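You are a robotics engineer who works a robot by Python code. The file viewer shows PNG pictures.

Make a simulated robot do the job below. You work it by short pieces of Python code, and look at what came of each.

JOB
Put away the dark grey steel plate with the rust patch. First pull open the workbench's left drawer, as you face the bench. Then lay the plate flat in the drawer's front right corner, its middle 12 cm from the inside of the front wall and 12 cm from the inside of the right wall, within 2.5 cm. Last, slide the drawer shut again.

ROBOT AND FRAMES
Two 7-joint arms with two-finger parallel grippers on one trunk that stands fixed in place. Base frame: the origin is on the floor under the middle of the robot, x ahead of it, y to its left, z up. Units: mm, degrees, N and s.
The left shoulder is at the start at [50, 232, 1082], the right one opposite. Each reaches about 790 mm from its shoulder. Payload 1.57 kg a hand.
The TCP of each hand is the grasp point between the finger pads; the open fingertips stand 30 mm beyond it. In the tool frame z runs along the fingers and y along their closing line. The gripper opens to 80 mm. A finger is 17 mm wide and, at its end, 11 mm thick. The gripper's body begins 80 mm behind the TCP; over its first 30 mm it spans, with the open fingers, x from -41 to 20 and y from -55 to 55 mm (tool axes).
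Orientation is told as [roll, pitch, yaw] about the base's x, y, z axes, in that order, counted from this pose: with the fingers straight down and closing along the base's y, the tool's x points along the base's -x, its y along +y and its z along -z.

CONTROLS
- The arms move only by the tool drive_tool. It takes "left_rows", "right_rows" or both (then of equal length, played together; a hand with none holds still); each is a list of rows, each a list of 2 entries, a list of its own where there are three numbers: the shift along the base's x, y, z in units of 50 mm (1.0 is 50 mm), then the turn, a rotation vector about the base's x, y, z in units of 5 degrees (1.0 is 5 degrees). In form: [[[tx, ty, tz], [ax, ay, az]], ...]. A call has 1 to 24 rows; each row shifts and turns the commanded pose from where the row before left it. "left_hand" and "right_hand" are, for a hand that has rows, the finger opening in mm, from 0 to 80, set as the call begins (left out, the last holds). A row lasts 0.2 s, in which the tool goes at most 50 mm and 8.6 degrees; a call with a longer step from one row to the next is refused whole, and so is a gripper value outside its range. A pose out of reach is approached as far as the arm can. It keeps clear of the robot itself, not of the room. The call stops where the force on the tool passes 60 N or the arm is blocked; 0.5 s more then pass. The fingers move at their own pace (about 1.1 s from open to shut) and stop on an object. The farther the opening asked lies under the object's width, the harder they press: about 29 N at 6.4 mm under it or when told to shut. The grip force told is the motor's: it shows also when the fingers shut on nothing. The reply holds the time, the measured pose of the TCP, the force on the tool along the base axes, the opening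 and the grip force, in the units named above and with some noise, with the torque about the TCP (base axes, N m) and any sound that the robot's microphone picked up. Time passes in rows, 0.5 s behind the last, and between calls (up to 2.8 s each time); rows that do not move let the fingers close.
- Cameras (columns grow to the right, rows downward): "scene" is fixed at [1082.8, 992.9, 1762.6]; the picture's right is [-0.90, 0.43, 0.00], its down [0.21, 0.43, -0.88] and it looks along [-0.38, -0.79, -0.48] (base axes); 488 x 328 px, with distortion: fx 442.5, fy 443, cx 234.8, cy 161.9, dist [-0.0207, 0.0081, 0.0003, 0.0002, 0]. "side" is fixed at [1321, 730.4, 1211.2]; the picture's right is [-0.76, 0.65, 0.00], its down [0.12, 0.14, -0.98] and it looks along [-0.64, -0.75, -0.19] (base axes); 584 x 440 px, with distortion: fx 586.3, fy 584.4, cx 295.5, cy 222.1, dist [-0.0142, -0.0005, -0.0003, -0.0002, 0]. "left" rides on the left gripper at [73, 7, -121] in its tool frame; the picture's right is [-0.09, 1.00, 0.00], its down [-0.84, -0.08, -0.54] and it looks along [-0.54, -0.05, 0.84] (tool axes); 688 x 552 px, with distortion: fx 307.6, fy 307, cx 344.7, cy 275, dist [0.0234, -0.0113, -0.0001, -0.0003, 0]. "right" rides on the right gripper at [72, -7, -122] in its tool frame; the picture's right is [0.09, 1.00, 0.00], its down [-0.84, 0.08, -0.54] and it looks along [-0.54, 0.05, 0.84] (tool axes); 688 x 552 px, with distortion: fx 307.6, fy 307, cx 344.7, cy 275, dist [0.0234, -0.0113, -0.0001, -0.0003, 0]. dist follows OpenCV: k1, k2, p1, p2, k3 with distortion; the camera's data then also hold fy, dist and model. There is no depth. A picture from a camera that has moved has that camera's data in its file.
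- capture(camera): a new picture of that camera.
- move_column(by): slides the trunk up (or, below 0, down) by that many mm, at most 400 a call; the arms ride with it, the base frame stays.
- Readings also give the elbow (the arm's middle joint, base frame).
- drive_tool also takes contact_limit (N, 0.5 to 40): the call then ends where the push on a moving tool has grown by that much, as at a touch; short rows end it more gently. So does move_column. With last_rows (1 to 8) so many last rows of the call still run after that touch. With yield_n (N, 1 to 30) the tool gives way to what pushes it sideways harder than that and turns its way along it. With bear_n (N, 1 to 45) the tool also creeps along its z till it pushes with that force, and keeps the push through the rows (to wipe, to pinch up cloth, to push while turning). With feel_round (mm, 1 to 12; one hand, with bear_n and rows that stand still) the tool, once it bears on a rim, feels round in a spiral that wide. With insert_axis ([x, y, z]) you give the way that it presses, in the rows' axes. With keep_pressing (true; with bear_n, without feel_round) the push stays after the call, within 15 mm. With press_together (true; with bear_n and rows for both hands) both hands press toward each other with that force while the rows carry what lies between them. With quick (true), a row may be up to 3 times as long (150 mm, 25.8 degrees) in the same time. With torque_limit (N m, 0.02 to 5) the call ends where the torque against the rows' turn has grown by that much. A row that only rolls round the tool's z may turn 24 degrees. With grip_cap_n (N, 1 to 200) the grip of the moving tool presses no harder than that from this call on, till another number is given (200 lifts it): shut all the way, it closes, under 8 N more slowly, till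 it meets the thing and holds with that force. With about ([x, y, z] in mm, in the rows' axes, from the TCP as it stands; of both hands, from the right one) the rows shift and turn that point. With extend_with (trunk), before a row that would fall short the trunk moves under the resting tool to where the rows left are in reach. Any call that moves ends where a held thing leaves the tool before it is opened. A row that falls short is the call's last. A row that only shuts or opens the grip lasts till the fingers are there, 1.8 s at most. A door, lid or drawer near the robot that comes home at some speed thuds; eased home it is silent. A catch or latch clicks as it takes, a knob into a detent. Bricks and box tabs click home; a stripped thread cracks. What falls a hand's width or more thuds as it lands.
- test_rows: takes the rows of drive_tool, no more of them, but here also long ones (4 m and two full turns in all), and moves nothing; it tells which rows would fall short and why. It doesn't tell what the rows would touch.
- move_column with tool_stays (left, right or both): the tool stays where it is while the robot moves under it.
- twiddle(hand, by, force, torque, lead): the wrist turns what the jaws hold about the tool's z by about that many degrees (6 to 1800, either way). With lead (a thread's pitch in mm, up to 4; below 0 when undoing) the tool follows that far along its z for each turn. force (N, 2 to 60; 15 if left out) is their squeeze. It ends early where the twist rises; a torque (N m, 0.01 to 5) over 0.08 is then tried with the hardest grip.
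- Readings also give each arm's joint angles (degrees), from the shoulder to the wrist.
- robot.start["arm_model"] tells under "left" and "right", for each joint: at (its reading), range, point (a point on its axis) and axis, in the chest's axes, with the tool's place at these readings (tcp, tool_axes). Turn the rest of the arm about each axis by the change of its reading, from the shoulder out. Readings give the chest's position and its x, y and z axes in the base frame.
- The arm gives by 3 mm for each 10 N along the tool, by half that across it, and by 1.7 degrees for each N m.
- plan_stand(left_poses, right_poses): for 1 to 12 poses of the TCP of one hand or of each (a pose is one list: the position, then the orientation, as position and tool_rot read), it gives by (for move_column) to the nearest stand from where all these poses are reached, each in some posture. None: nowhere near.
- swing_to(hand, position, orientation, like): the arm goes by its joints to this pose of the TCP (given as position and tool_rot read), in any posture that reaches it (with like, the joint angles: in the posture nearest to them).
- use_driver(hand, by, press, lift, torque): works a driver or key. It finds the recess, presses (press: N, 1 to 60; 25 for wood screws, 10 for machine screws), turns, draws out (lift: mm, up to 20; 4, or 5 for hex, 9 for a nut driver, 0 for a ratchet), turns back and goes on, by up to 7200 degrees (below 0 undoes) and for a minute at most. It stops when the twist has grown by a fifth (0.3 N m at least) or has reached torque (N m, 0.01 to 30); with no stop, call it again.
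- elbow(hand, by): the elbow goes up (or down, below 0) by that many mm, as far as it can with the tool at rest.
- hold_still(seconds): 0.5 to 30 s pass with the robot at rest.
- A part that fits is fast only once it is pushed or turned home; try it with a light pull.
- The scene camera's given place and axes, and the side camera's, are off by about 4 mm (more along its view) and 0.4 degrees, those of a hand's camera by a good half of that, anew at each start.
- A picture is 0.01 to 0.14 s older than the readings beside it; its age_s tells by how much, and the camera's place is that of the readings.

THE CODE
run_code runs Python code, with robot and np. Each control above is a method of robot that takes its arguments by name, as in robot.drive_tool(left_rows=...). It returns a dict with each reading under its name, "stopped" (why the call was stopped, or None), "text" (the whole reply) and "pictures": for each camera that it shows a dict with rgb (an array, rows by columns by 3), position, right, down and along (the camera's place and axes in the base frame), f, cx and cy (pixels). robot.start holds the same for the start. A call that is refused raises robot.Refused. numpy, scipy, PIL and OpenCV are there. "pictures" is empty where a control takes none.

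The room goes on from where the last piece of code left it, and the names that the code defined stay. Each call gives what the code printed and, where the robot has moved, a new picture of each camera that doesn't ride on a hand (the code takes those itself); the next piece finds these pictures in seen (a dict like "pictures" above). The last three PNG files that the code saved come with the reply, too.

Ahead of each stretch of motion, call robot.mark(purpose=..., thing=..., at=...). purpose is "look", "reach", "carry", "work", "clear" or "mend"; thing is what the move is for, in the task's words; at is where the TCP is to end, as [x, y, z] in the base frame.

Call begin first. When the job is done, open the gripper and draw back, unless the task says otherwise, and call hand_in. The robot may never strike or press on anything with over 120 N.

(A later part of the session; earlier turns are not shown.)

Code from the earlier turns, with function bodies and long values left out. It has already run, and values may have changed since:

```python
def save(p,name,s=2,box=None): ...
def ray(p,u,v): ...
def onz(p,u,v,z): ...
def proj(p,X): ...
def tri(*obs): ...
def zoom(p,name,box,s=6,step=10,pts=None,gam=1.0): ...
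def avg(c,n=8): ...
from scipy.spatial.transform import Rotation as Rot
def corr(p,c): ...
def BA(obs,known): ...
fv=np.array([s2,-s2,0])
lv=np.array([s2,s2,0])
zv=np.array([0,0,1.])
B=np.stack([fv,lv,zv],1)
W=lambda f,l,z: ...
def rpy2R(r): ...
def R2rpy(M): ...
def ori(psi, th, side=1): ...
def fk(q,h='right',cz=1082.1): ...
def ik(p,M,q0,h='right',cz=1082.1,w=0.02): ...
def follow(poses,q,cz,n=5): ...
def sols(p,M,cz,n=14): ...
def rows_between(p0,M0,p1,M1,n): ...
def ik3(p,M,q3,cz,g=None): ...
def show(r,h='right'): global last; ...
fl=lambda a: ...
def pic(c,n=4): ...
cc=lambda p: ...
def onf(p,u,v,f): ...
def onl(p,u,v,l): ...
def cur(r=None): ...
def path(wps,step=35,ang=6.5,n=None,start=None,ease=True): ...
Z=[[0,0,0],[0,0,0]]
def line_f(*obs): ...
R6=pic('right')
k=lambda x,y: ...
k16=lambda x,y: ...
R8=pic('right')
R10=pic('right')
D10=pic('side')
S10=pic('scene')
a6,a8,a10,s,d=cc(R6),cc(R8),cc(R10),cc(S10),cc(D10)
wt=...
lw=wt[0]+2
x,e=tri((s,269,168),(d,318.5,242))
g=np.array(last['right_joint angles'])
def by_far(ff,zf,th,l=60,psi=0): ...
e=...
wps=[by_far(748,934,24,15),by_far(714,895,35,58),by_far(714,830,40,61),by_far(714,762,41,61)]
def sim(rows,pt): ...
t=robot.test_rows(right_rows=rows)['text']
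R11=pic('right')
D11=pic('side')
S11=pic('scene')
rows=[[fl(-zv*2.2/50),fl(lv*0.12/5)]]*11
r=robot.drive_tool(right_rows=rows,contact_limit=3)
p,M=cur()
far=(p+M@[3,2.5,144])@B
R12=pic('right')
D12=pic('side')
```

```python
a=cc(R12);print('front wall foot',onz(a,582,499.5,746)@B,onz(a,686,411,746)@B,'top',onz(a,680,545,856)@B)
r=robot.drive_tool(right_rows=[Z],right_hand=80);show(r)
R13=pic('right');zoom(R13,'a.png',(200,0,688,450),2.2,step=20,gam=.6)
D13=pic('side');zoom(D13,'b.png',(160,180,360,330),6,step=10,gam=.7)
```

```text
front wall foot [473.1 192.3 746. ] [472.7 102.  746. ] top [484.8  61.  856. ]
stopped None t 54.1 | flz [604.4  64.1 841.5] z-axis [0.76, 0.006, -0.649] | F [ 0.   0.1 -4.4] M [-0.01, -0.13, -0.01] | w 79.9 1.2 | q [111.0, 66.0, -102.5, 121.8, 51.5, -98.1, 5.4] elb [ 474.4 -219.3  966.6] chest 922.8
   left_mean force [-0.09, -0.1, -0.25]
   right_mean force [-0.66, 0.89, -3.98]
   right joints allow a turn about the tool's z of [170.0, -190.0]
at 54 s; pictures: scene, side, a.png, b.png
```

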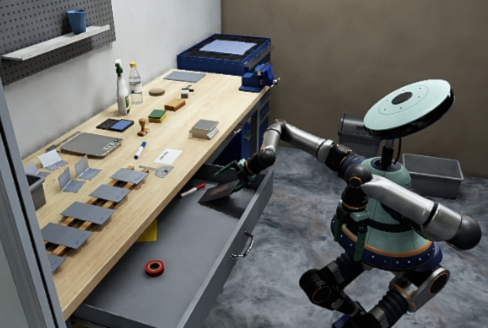

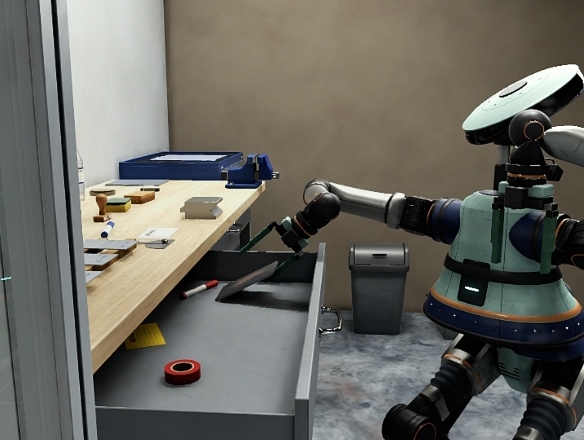

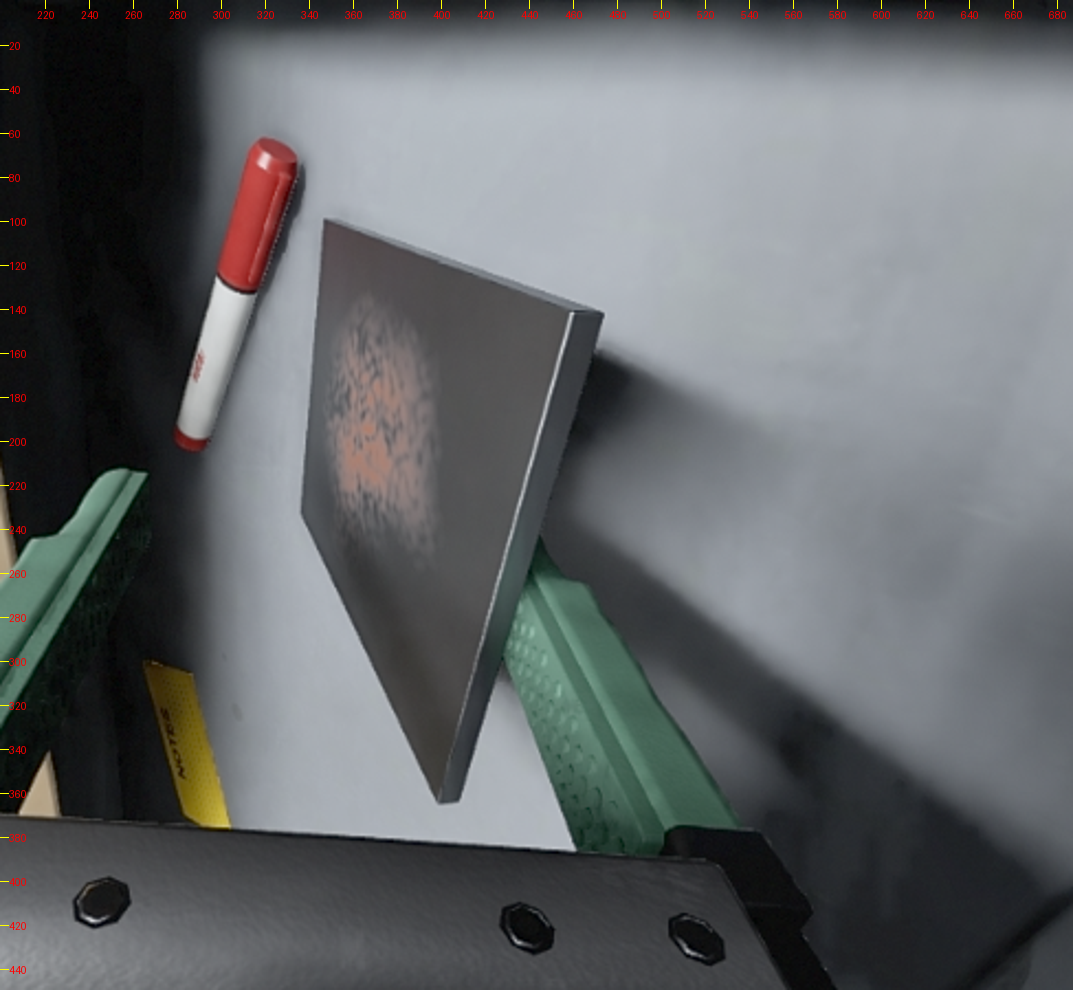

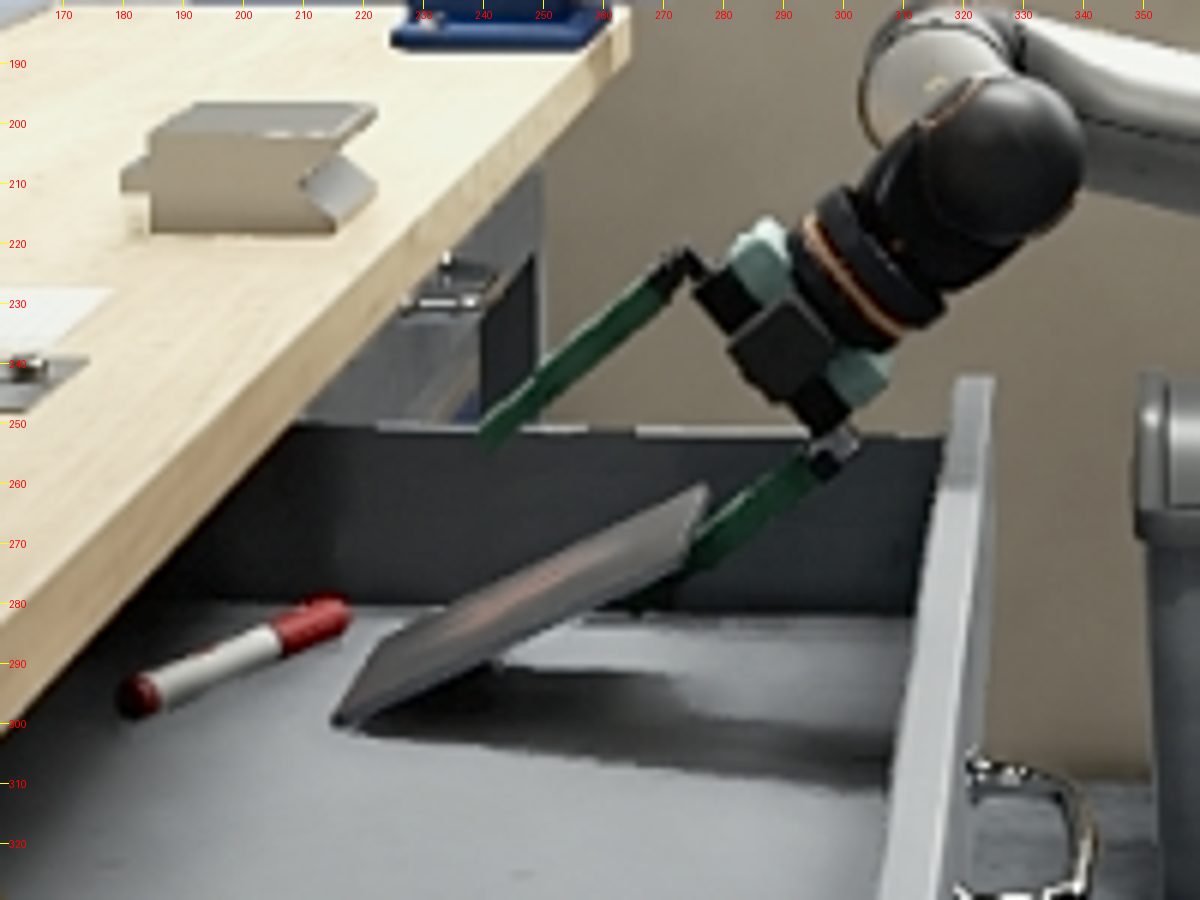

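```python
def by_tip(Tf,Tz,th,l=63.5):
    M=ori(0,th);return W(Tf,l,Tz)-M@np.array([0,40,30]),M
def st(th,s,Tz,F=712.5):
    nz=Tz+s*np.sin(np.radians(th))-746;return by_tip(F-np.sqrt(160**2-nz**2)+s*np.cos(np.radians(th)),Tz,th)
wps=[st(48,41,772),st(56,35,755),st(60,18,754),st(65,0,753),by_tip(544,753,70)]
rows=path(wps,step=4,ang=1.6)
print(len(rows));
t=robot.test_rows(right_rows=rows)['text'];print(t)
if 'every' in t:
    robot.mark(purpose='carry',thing="dark grey steel plate with the rust patch",at=fl(wps[-1][0]))
    r=robot.drive_tool(right_rows=rows);show(r)
p,M=cur();print('tip',(p+M@[0,40,30])@B)
R14=pic('right');zoom(R14,'a.png',(0,0,688,552),2,step=50,gam=.6)
D14=pic('side');zoom(D14,'b.png',(160,180,360,330),6,step=10,gam=.7)
```

```text
21
every row is in reach
stopped None t 59.0 | flz [572.4  63.6 796.3] z-axis [0.335, -0.005, -0.942] | F [0.1 0.8 0.4] M [0.0, 0.0, -0.02] | w 79.7 0.0 | q [107.0, 65.9, -96.7, 110.0, 79.9, -95.6, -2.7] elb [ 477.9 -219.4  959.1] chest 922.8
   right joints allow a turn about the tool's z of [170.0, -170.0]
tip [544.8  63.4 754.6]
at 59 s; pictures: scene, side, a.png, b.png
```

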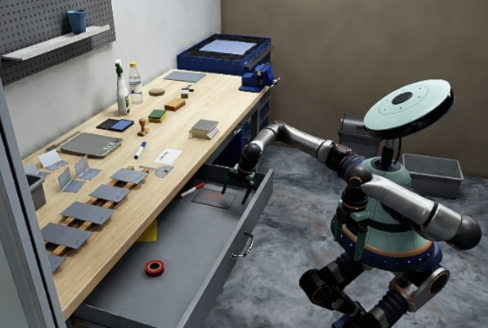

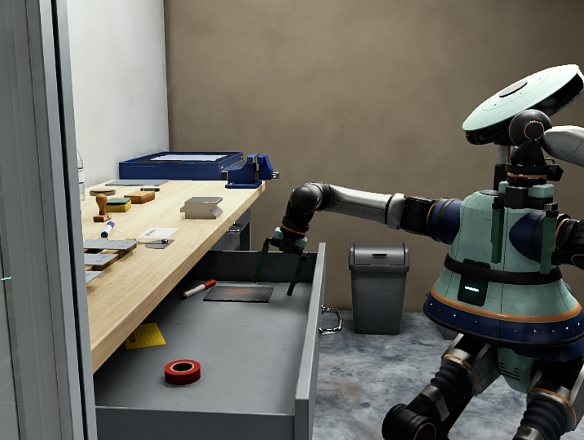

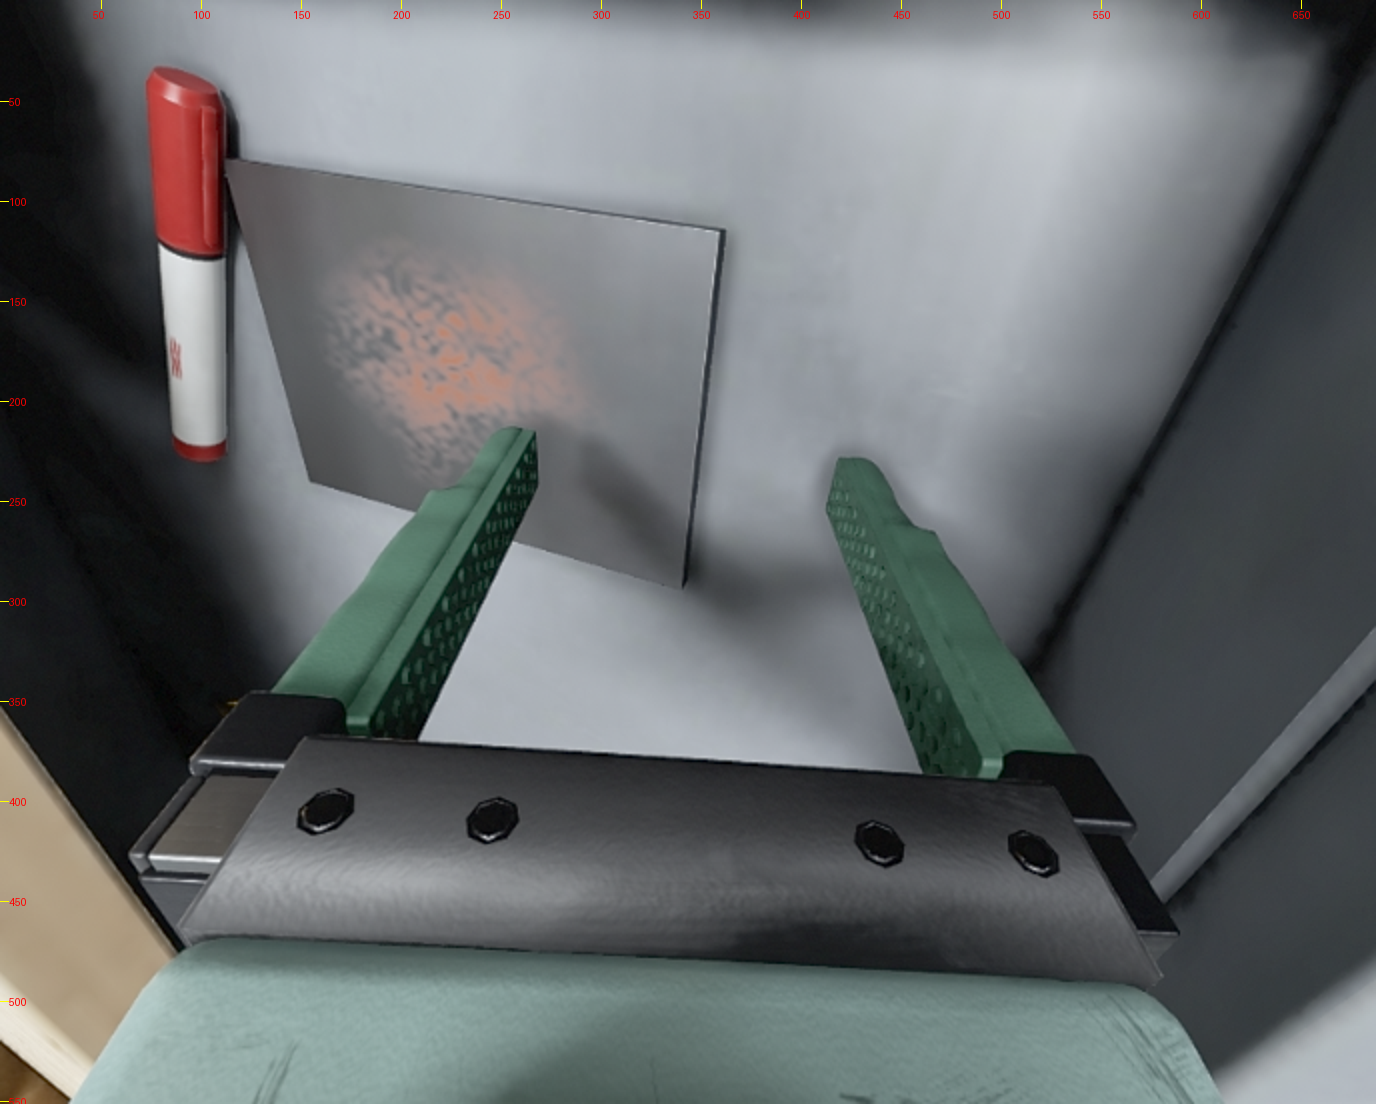

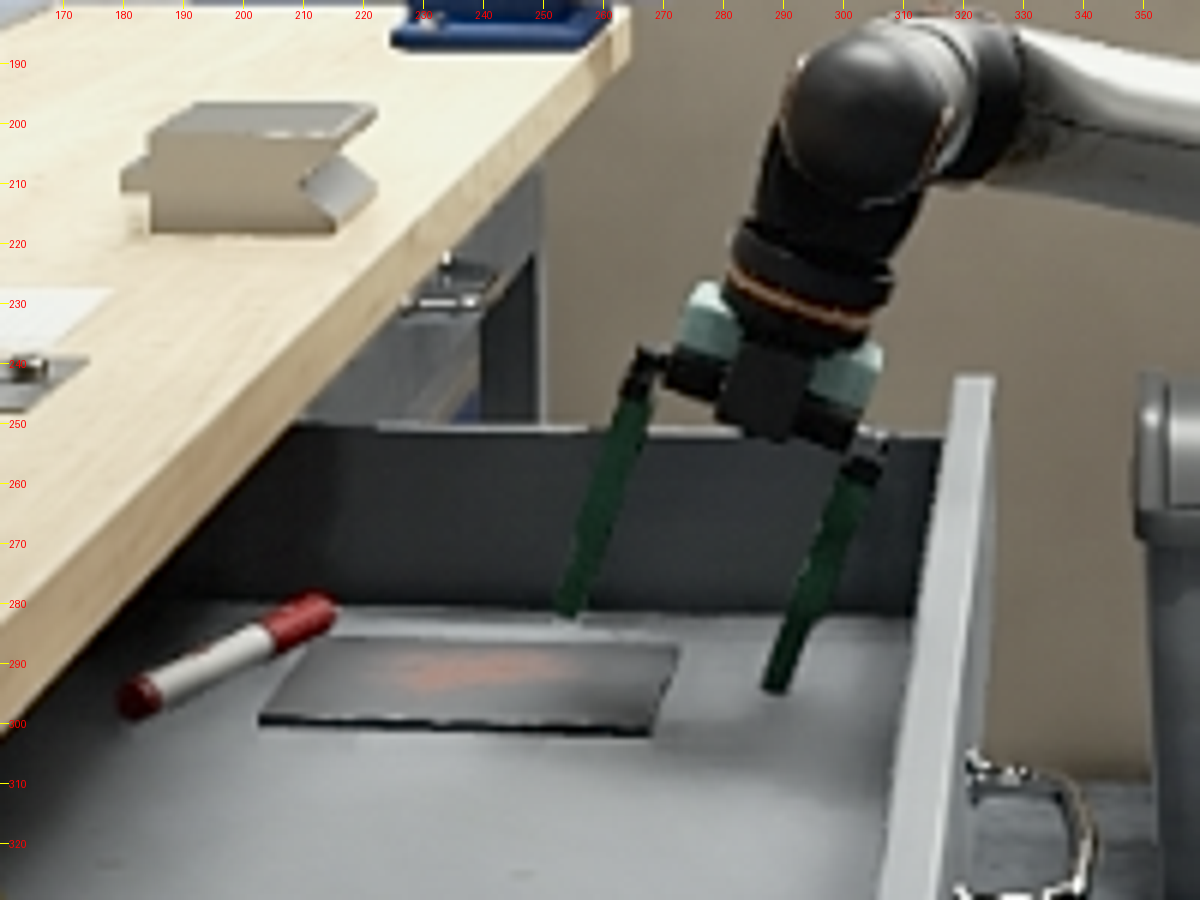

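```python
a=cc(R14)
cs=np.array([onz(a,*k(*xy),751.5)@B for xy in [(223,160),(719,231),(682,588),(309,481)]]);print(cs,cs.mean(0))
print('front foot',[onz(a,*k(*xy),746)@B for xy in [(1050,648),(1200,362),(1350,85)]])
print('inner wall top',[onz(a,*k(*xy),830.4)@B for xy in [(1160,870),(1370,632),(1180,886),(1370,678)]],'panel top',onz(a,*k(1300,1010),856)@B)
d=cc(D14);print('side view',[onz(d,u,v,751.5)@B for u,v in [(212,285.5),(272.8,287),(267.6,300.8),(202.5,298.8)]])
print('marker',onz(d,213,281,759)@B,onz(d,182,296,756)@B)
c0=cs.mean(0)
M70=ori(0,70);off=M70@np.array([0,9,30])
pa=W(c0[0]-6,c0[1],751.5+8)-off
robot.mark(purpose='reach',thing="dark grey steel plate with the rust patch",at=fl(pa-[0,0,8]))
p,M=cur()
r=robot.drive_tool(right_rows=path([(p+W(18,0,12),M70),(pa+W(-12,0,9),M70),(pa,M70)],step=15),right_hand=0);show(r)
r=robot.drive_tool(right_rows=[[[0,0,-2/50],[0,0,0]]]*8,contact_limit=5);show(r)
R15=pic('right');zoom(R15,'a.png',(0,0,688,400),2,step=50,gam=.6)
```

```text
[[745.4   5.4 751.5]
 [585.4   5.5 751.5]
 [585.4 114.2 751.5]
 [746.2 114.7 751.5]] [665.6  60.  751.5]
front foot [array([473.5, 101.8, 746. ]), array([474.4,  18.8, 746. ]), array([473.7, -30.4, 746. ])]
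inner wall top [array([474.2,  82.4, 830.4]), array([474.3,  31.4, 830.4]), array([470.4,  84.4, 830.4]), array([470.8,  37.6, 830.4])] panel top [471.2  69.2 856. ]
side view [array([745.3,   6.4, 751.5]), array([584.8,   7.9, 751.5]), array([584.9, 118.6, 751.5]), array([745.3, 115.2, 751.5])]
marker [745.8  -9.4 759. ] [797.2 110.9 756. ]
stopped None t 61.0 | flz [658.   60.5 789.2] z-axis [0.337, -0.005, -0.941] | F [-0.1 -0.8  0.5] M [0.0, 0.03, 0.01] | w 0.0 22.8 | q [105.5, 63.1, -98.9, 90.8, 78.2, -88.9, -18.1] elb [ 484.1 -204.6  960.4] chest 922.8
   right joints allow a turn about the tool's z of [190.0, -150.0]
stopped stopped in row 6 (right hand): the force on the tool changed by as much as was asked; the commanded pose now lies on the row's line, as far along as the tool got t 62.7 | flz [656.8  60.6 785.8] z-axis [0.339, -0.004, -0.941] | F [ 0.4 -0.6  0.2] M [-0.03, 0.01, 0.01] | w 0.0 22.6 | q [104.9, 63.1, -98.9, 91.1, 77.8, -88.5, -17.7] elb [ 484.2 -205.3  957.2] chest 922.7
   right joints allow a turn about the tool's z of [190.0, -150.0]
   stopped in row 6 (right hand) the force on the tool changed by as much as was asked; the commanded pose now lies on the row's line, as far along as the tool got
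at 63 s; pictures: scene, side, a.png
```

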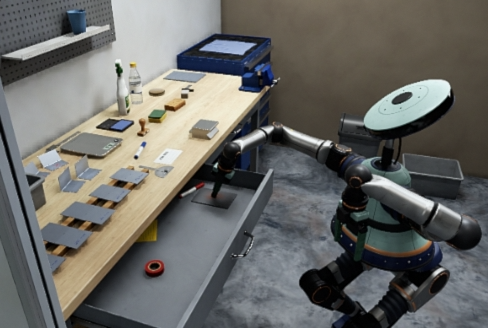

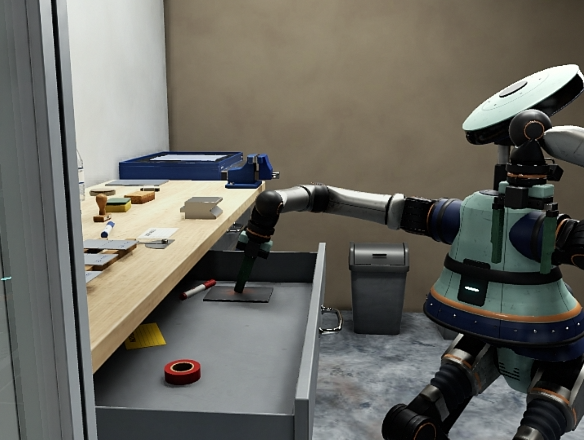

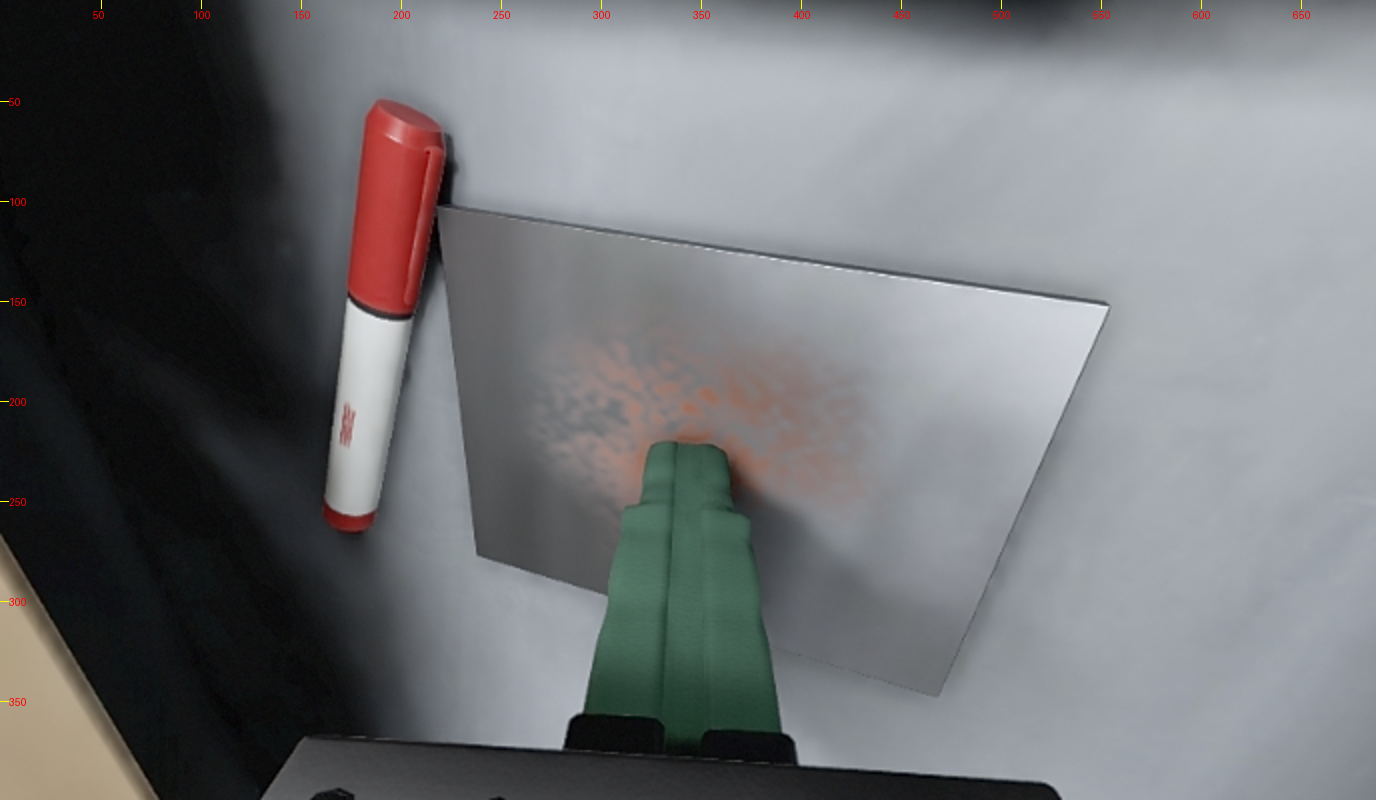

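```python
robot.mark(purpose='work',thing="dark grey steel plate with the rust patch",at=fl(W(583,61,784)))
st_=[0,0,0,3,6,8,8,7,4]
r=robot.drive_tool(right_rows=[[fl(-fv*s/50),[0,0,0]] for s in st_],bear_n=12,insert_axis=[0,0,-1]);show(r)
R16=pic('right');zoom(R16,'a.png',(0,0,688,450),2,step=50,gam=.6)
D16=pic('side');zoom(D16,'b.png',(160,180,360,330),6,step=10,gam=.7)
```

```text
stopped None t 64.8 | flz [621.1  60.3 783.9] z-axis [0.35, 0.003, -0.937] | F [ 0.5  0.1 10.8] M [-0.03, -0.03, 0.08] | w 0.0 22.7 | q [104.9, 65.3, -97.9, 100.4, 77.0, -90.4, -10.9] elb [ 479.1 -218.8  956.7] chest 922.3
   right joints allow a turn about the tool's z of [180.0, -160.0]
at 65 s; pictures: scene, side, a.png, b.png
```

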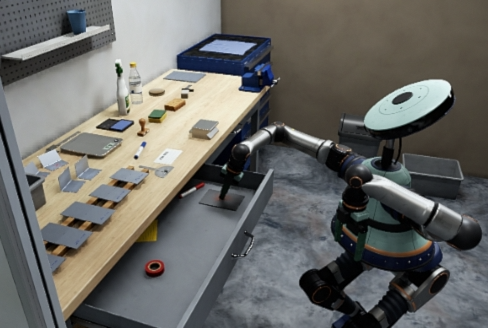

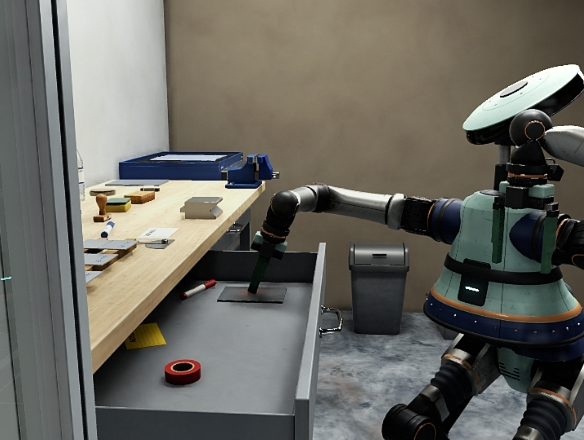

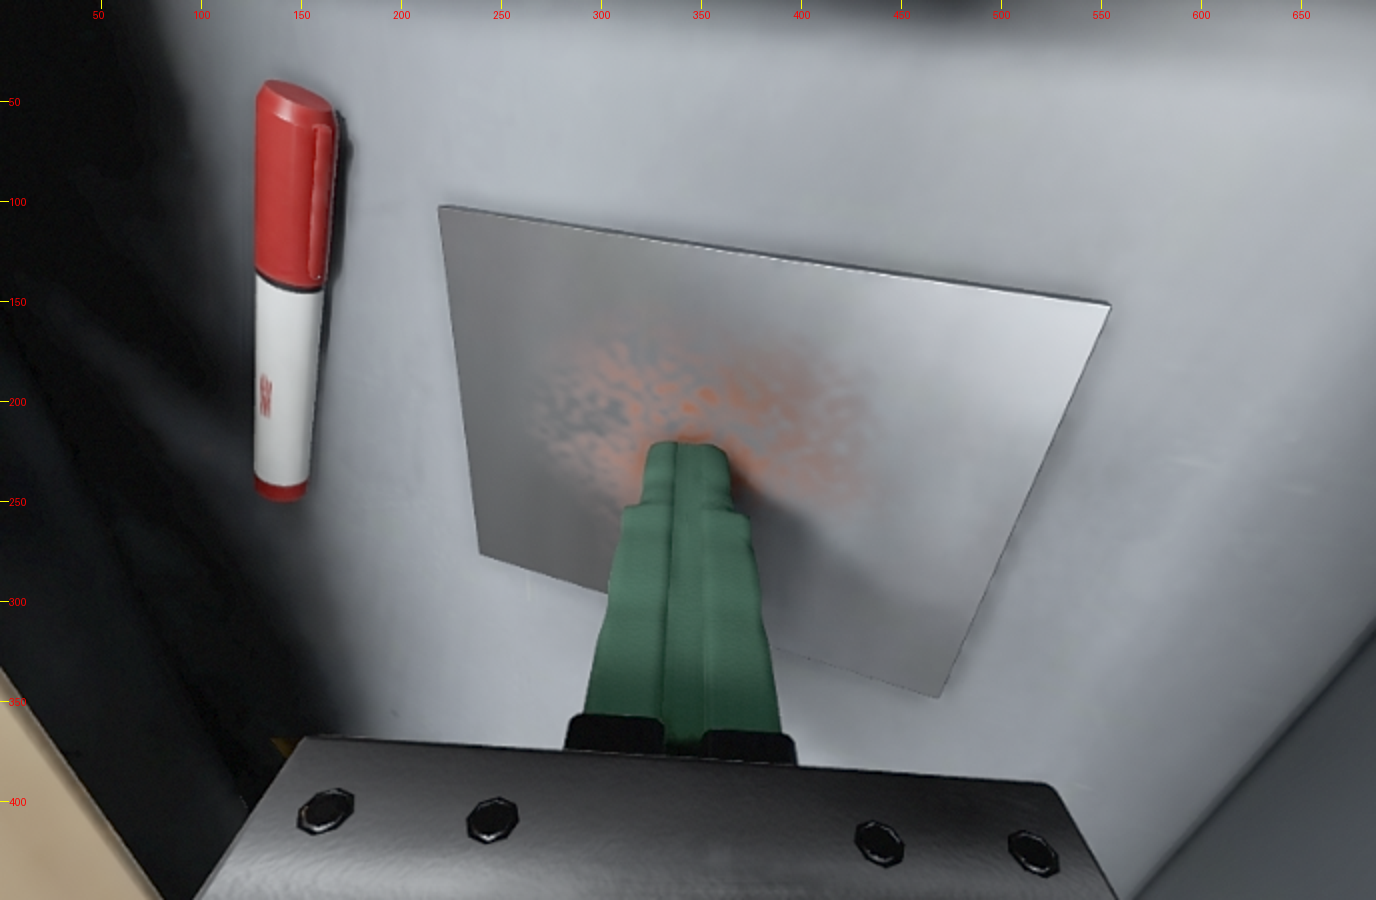

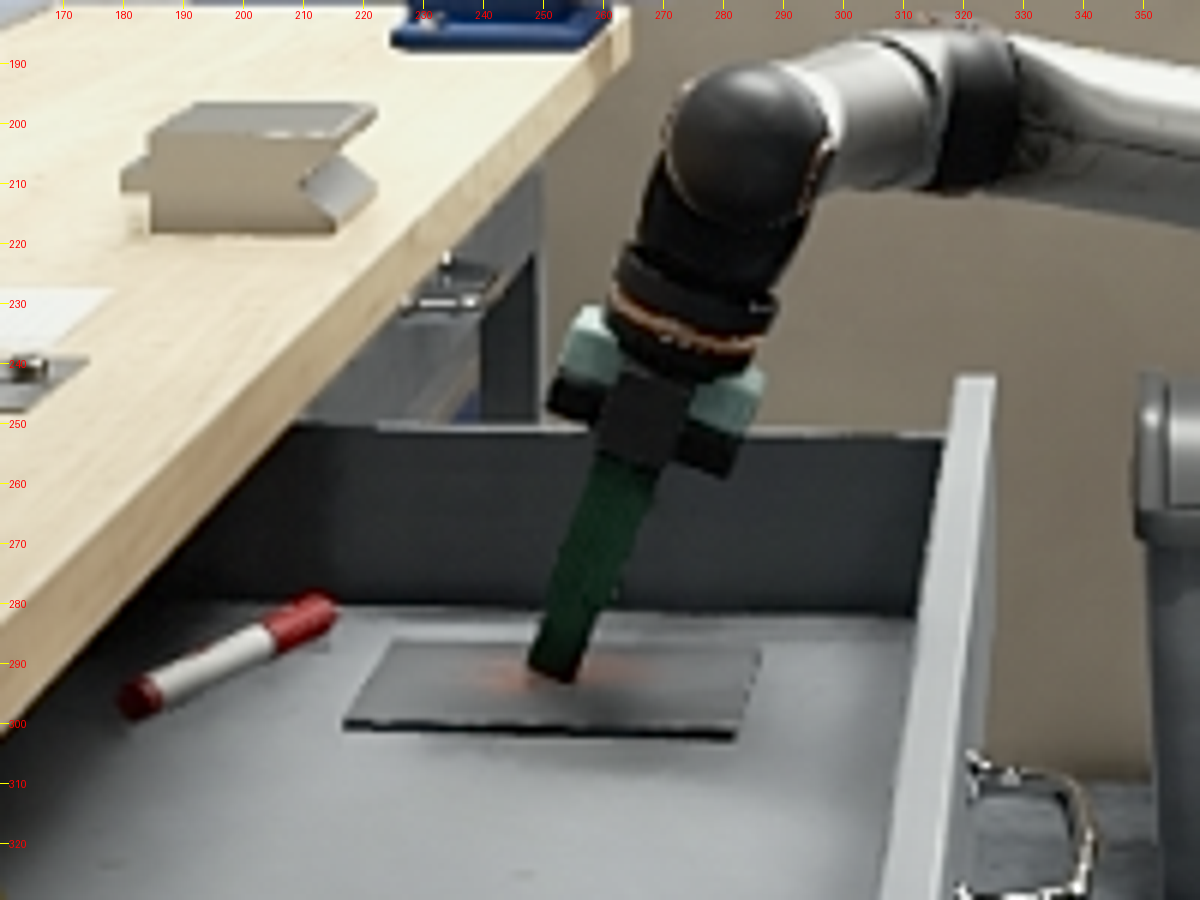

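```python
a=cc(R16)
cs=np.array([onz(a,*k(*xy),752)@B for xy in [(439,207),(1111,306),(939,697),(479,553)]]);print(cs,cs.mean(0))
ff=np.array([onz(a,*k(*xy),746)@B for xy in [(1140,890),(1370,632)]]);print(ff)
d=float(np.clip(cs.mean(0)[0]-593.5,30,42));print(d)
w=np.array([0,3,6,8,8,7,4,1]);st_=w/w.sum()*d
r=robot.drive_tool(right_rows=[[fl((-fv+.02*lv)*s/50),[0,0,0]] for s in st_],bear_n=12,insert_axis=[0,0,-1]);show(r)
R17=pic('right');zoom(R17,'a.png',(0,0,688,450),2,step=50,gam=.5)
D17=pic('side',8);zoom(D17,'b.png',(200,230,340,320),9,step=10,gam=.7)
S17=pic('scene',8);zoom(S17,'c.png',(185,150,285,225),12,step=10,gam=.7)
```

```text
[[708.3   7.  752. ]
 [550.2   6.5 752. ]
 [549.9 114.5 752. ]
 [708.5 115.2 752. ]] [629.2  60.8 752. ]
[[472.9 169.9 746. ]
 [473.3  64.1 746. ]]
35.685823074874406
stopped None t 66.7 | flz [588.   61.7 784.5] z-axis [0.355, 0.0, -0.935] | F [ 6.1 -1.1 12. ] M [-0.04, -0.16, 0.03] | w 0.0 22.7 | q [105.0, 66.5, -97.1, 108.3, 77.1, -92.9, -4.4] elb [ 477.7 -220.4  957.5] chest 922.3
   right joints allow a turn about the tool's z of [170.0, -170.0]
at 67 s; pictures: scene, side, a.png, b.png, c.png
```

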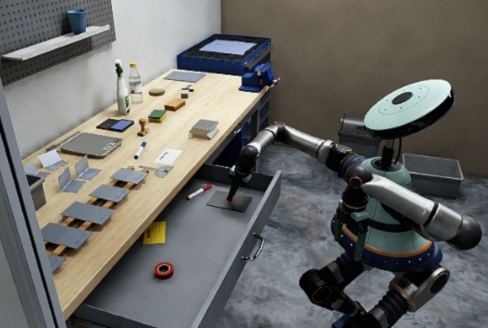

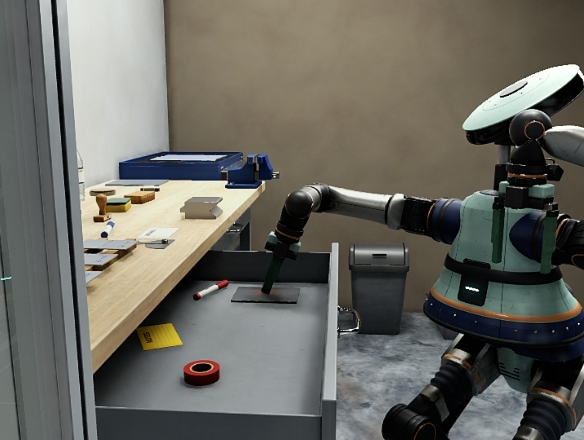

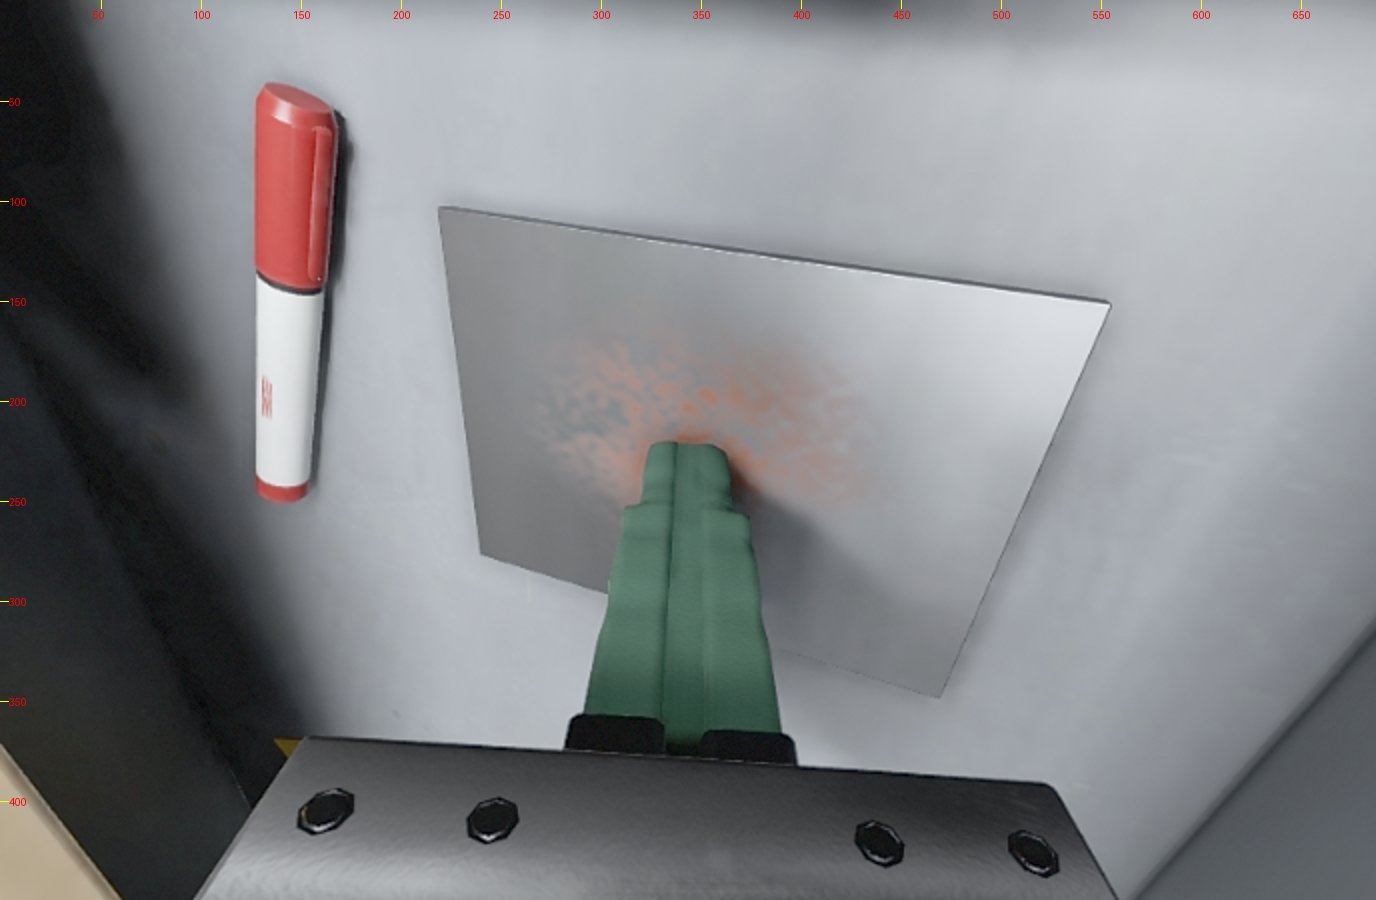

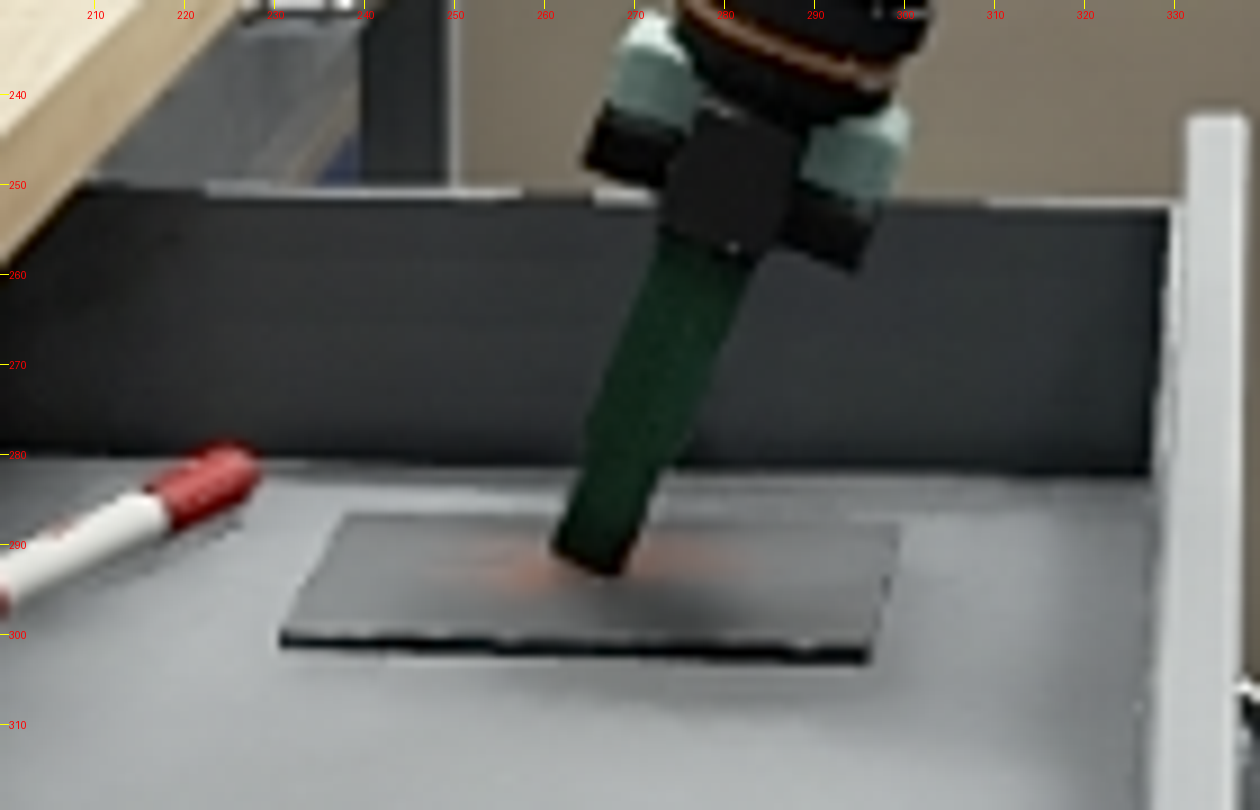

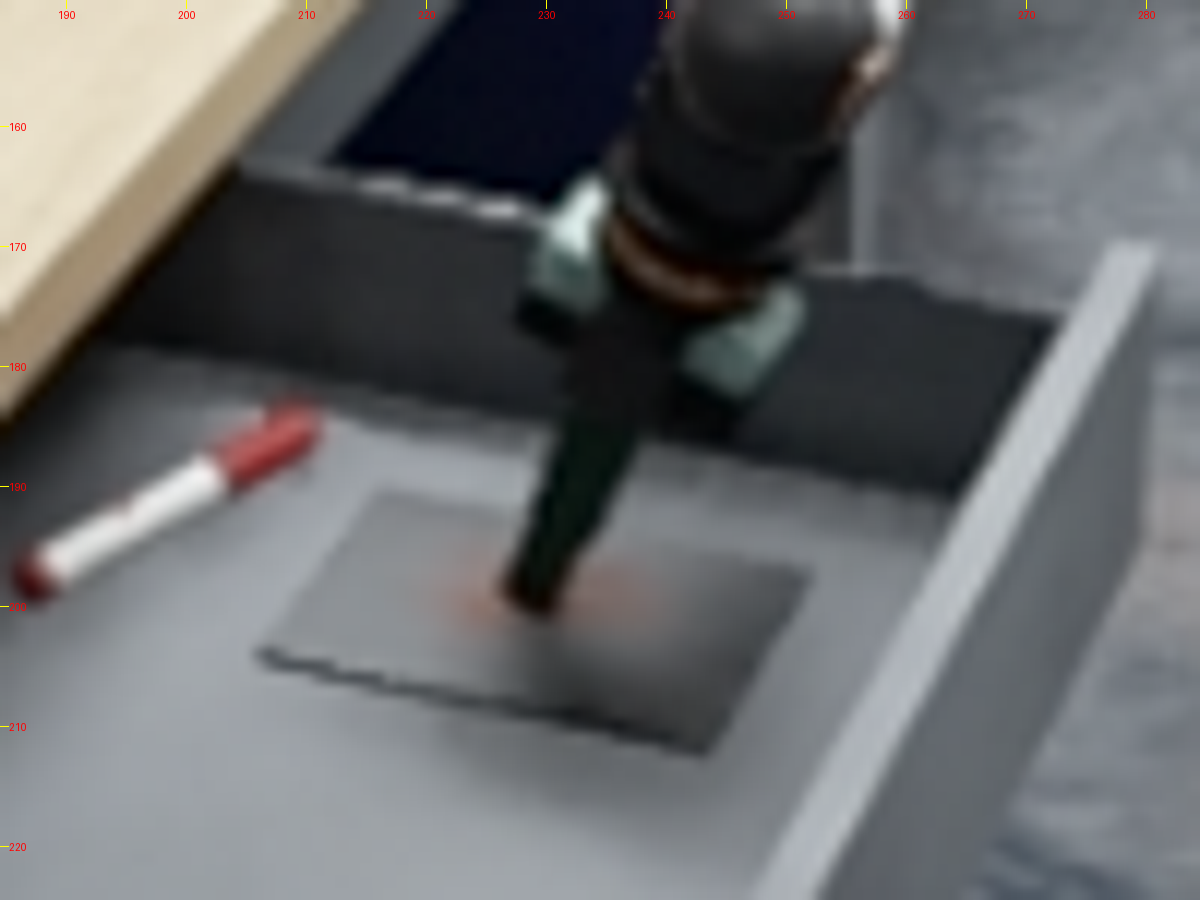

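```python
a=cc(R17)
cs=np.array([onz(a,*k(*xy),752)@B for xy in [(439,208),(1111,304),(941,697),(480,553)]]);print(cs,cs.mean(0))
ff=np.array([onz(a,*k(*xy),746)@B for xy in [(1143,890),(1370,632)]]);print(ff)
farf=cs.mean(0)[0]+80;need=cs.mean(0)[0]-ff[:,0].mean()-120;print('far',farf,'need',need)
M76=ori(0,76);lc=cs.mean(0)[1]
robot.mark(purpose='work',thing="dark grey steel plate with the rust patch",at=fl(W(farf+4.4-need,lc,780)))
p,M=cur()
wps=[(p+W(1,0,16),M70),(W(farf-25,lc,812),ori(0,75)),(W(farf+14,lc,800),M76)]
r=robot.drive_tool(right_rows=path(wps,step=17));show(r)
r=robot.drive_tool(right_rows=path([(W(farf+13,lc,780),M76)],step=6));show(r)
R18=pic('right');zoom(R18,'a.png',(100,0,688,450),2,step=50,gam=.6)
D18=pic('side',8);zoom(D18,'b.png',(180,210,340,320),8,step=10,gam=.7)
```

```text
[[675.9   6.6 752. ]
 [516.2   6.1 752. ]
 [515.7 115.2 752. ]
 [676.3 115.8 752. ]] [596.   60.9 752. ]
[[438.3 170.8 746. ]
 [439.   64.6 746. ]]
far 676.0221902999835 need 37.36497386772385
stopped None t 68.9 | flz [688.1  58.1 794. ] z-axis [0.227, -0.0, -0.974] | F [-0.2  0.4 -0.3] M [0.03, -0.01, 0.0] | w 0.0 22.6 | q [102.5, 58.3, -94.3, 74.8, 83.1, -91.4, -29.3] elb [ 487.5 -179.9  957.2] chest 922.3
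   right joints allow a turn about the tool's z of [200.0, -140.0]
stopped None t 69.9 | flz [688.2  60.3 779.6] z-axis [0.237, 0.001, -0.972] | F [-0.3  0.4  0.6] M [0.01, 0.01, -0.02] | w 0.0 23.1 | q [100.7, 58.5, -94.6, 75.6, 82.2, -89.3, -28.2] elb [ 486.8 -181.9  951.9] chest 922.3
   right joints allow a turn about the tool's z of [200.0, -140.0]
at 70 s; pictures: scene, side, a.png, b.png
```

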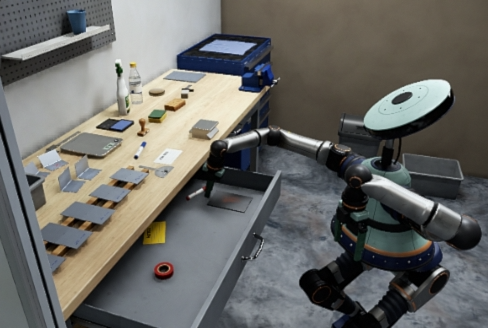

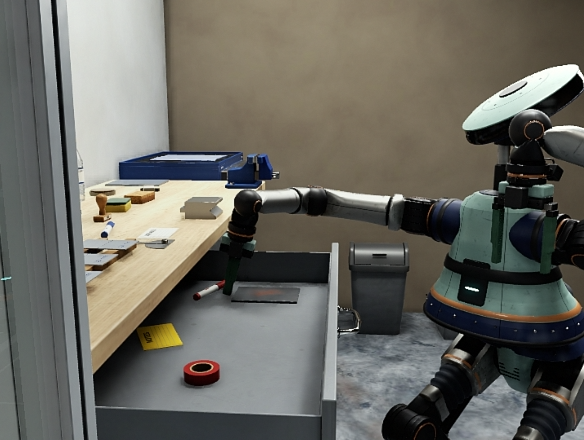

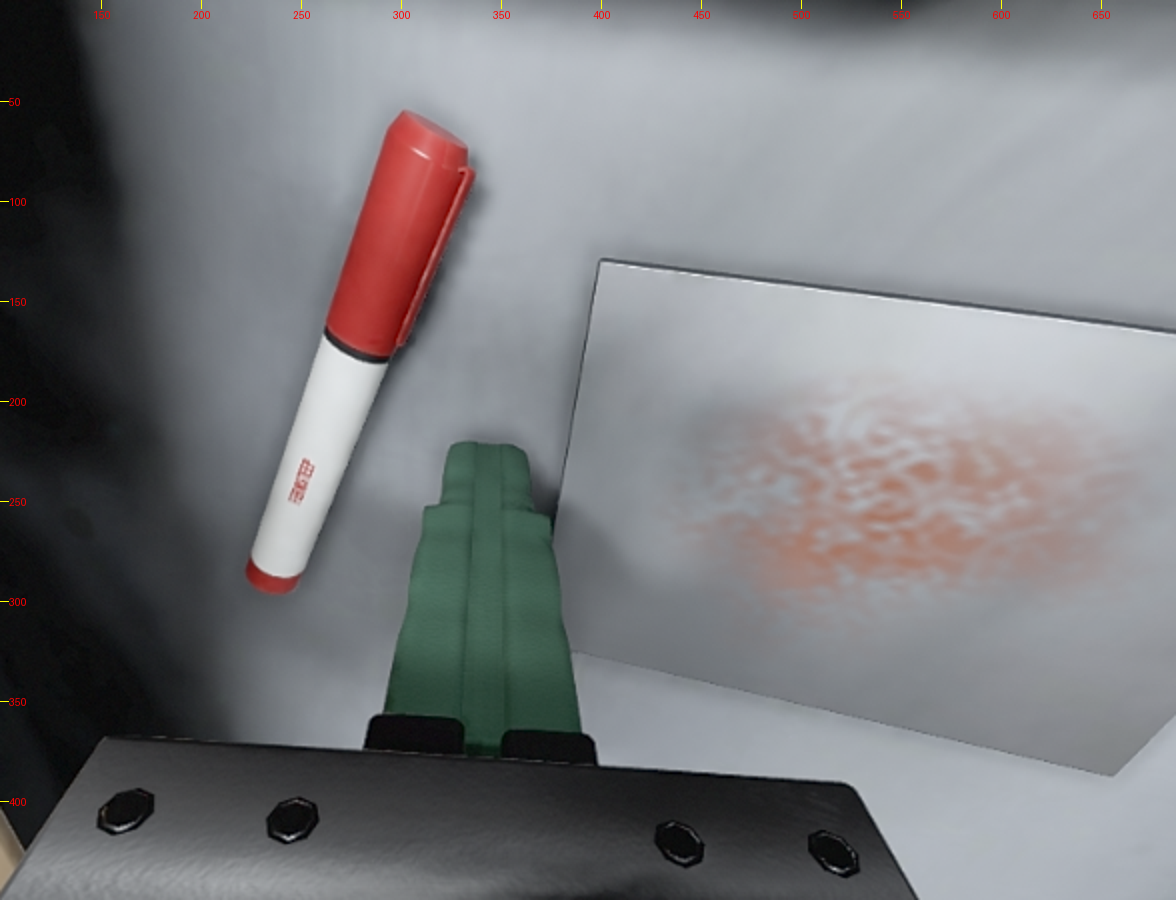

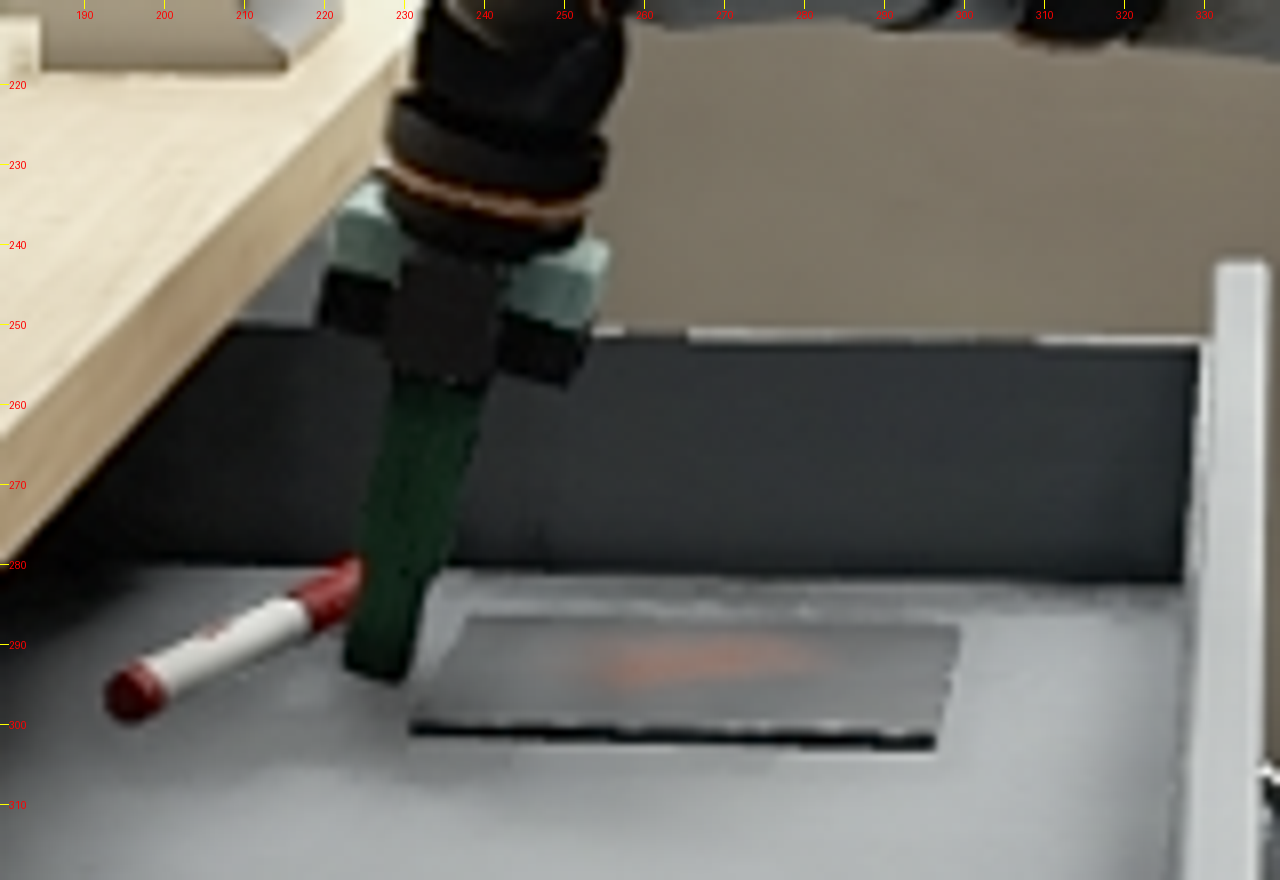

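```python
r=robot.drive_tool(right_rows=path([(W(farf+4.0-need,lc,779.6),M76)],step=6));show(r)
R19=pic('right');zoom(R19,'a.png',(0,0,688,552),2,step=50,gam=.6)
D19=pic('side',8);zoom(D19,'b.png',(200,230,340,320),9,step=10,gam=.7)
S19=pic('scene',8);zoom(S19,'c.png',(185,150,285,225),12,step=10,gam=.7)
```

```text
stopped None t 72.2 | flz [643.9  62.4 780. ] z-axis [0.252, -0.002, -0.968] | F [ 4.  -0.4  2.7] M [-0.02, -0.16, 0.03] | w 0.0 22.8 | q [103.8, 62.2, -97.2, 89.3, 82.5, -90.5, -18.8] elb [ 485.2 -197.7  956.6] chest 921.8
   right joints allow a turn about the tool's z of [190.0, -150.0]
at 72 s; pictures: scene, side, a.png, b.png, c.png
```

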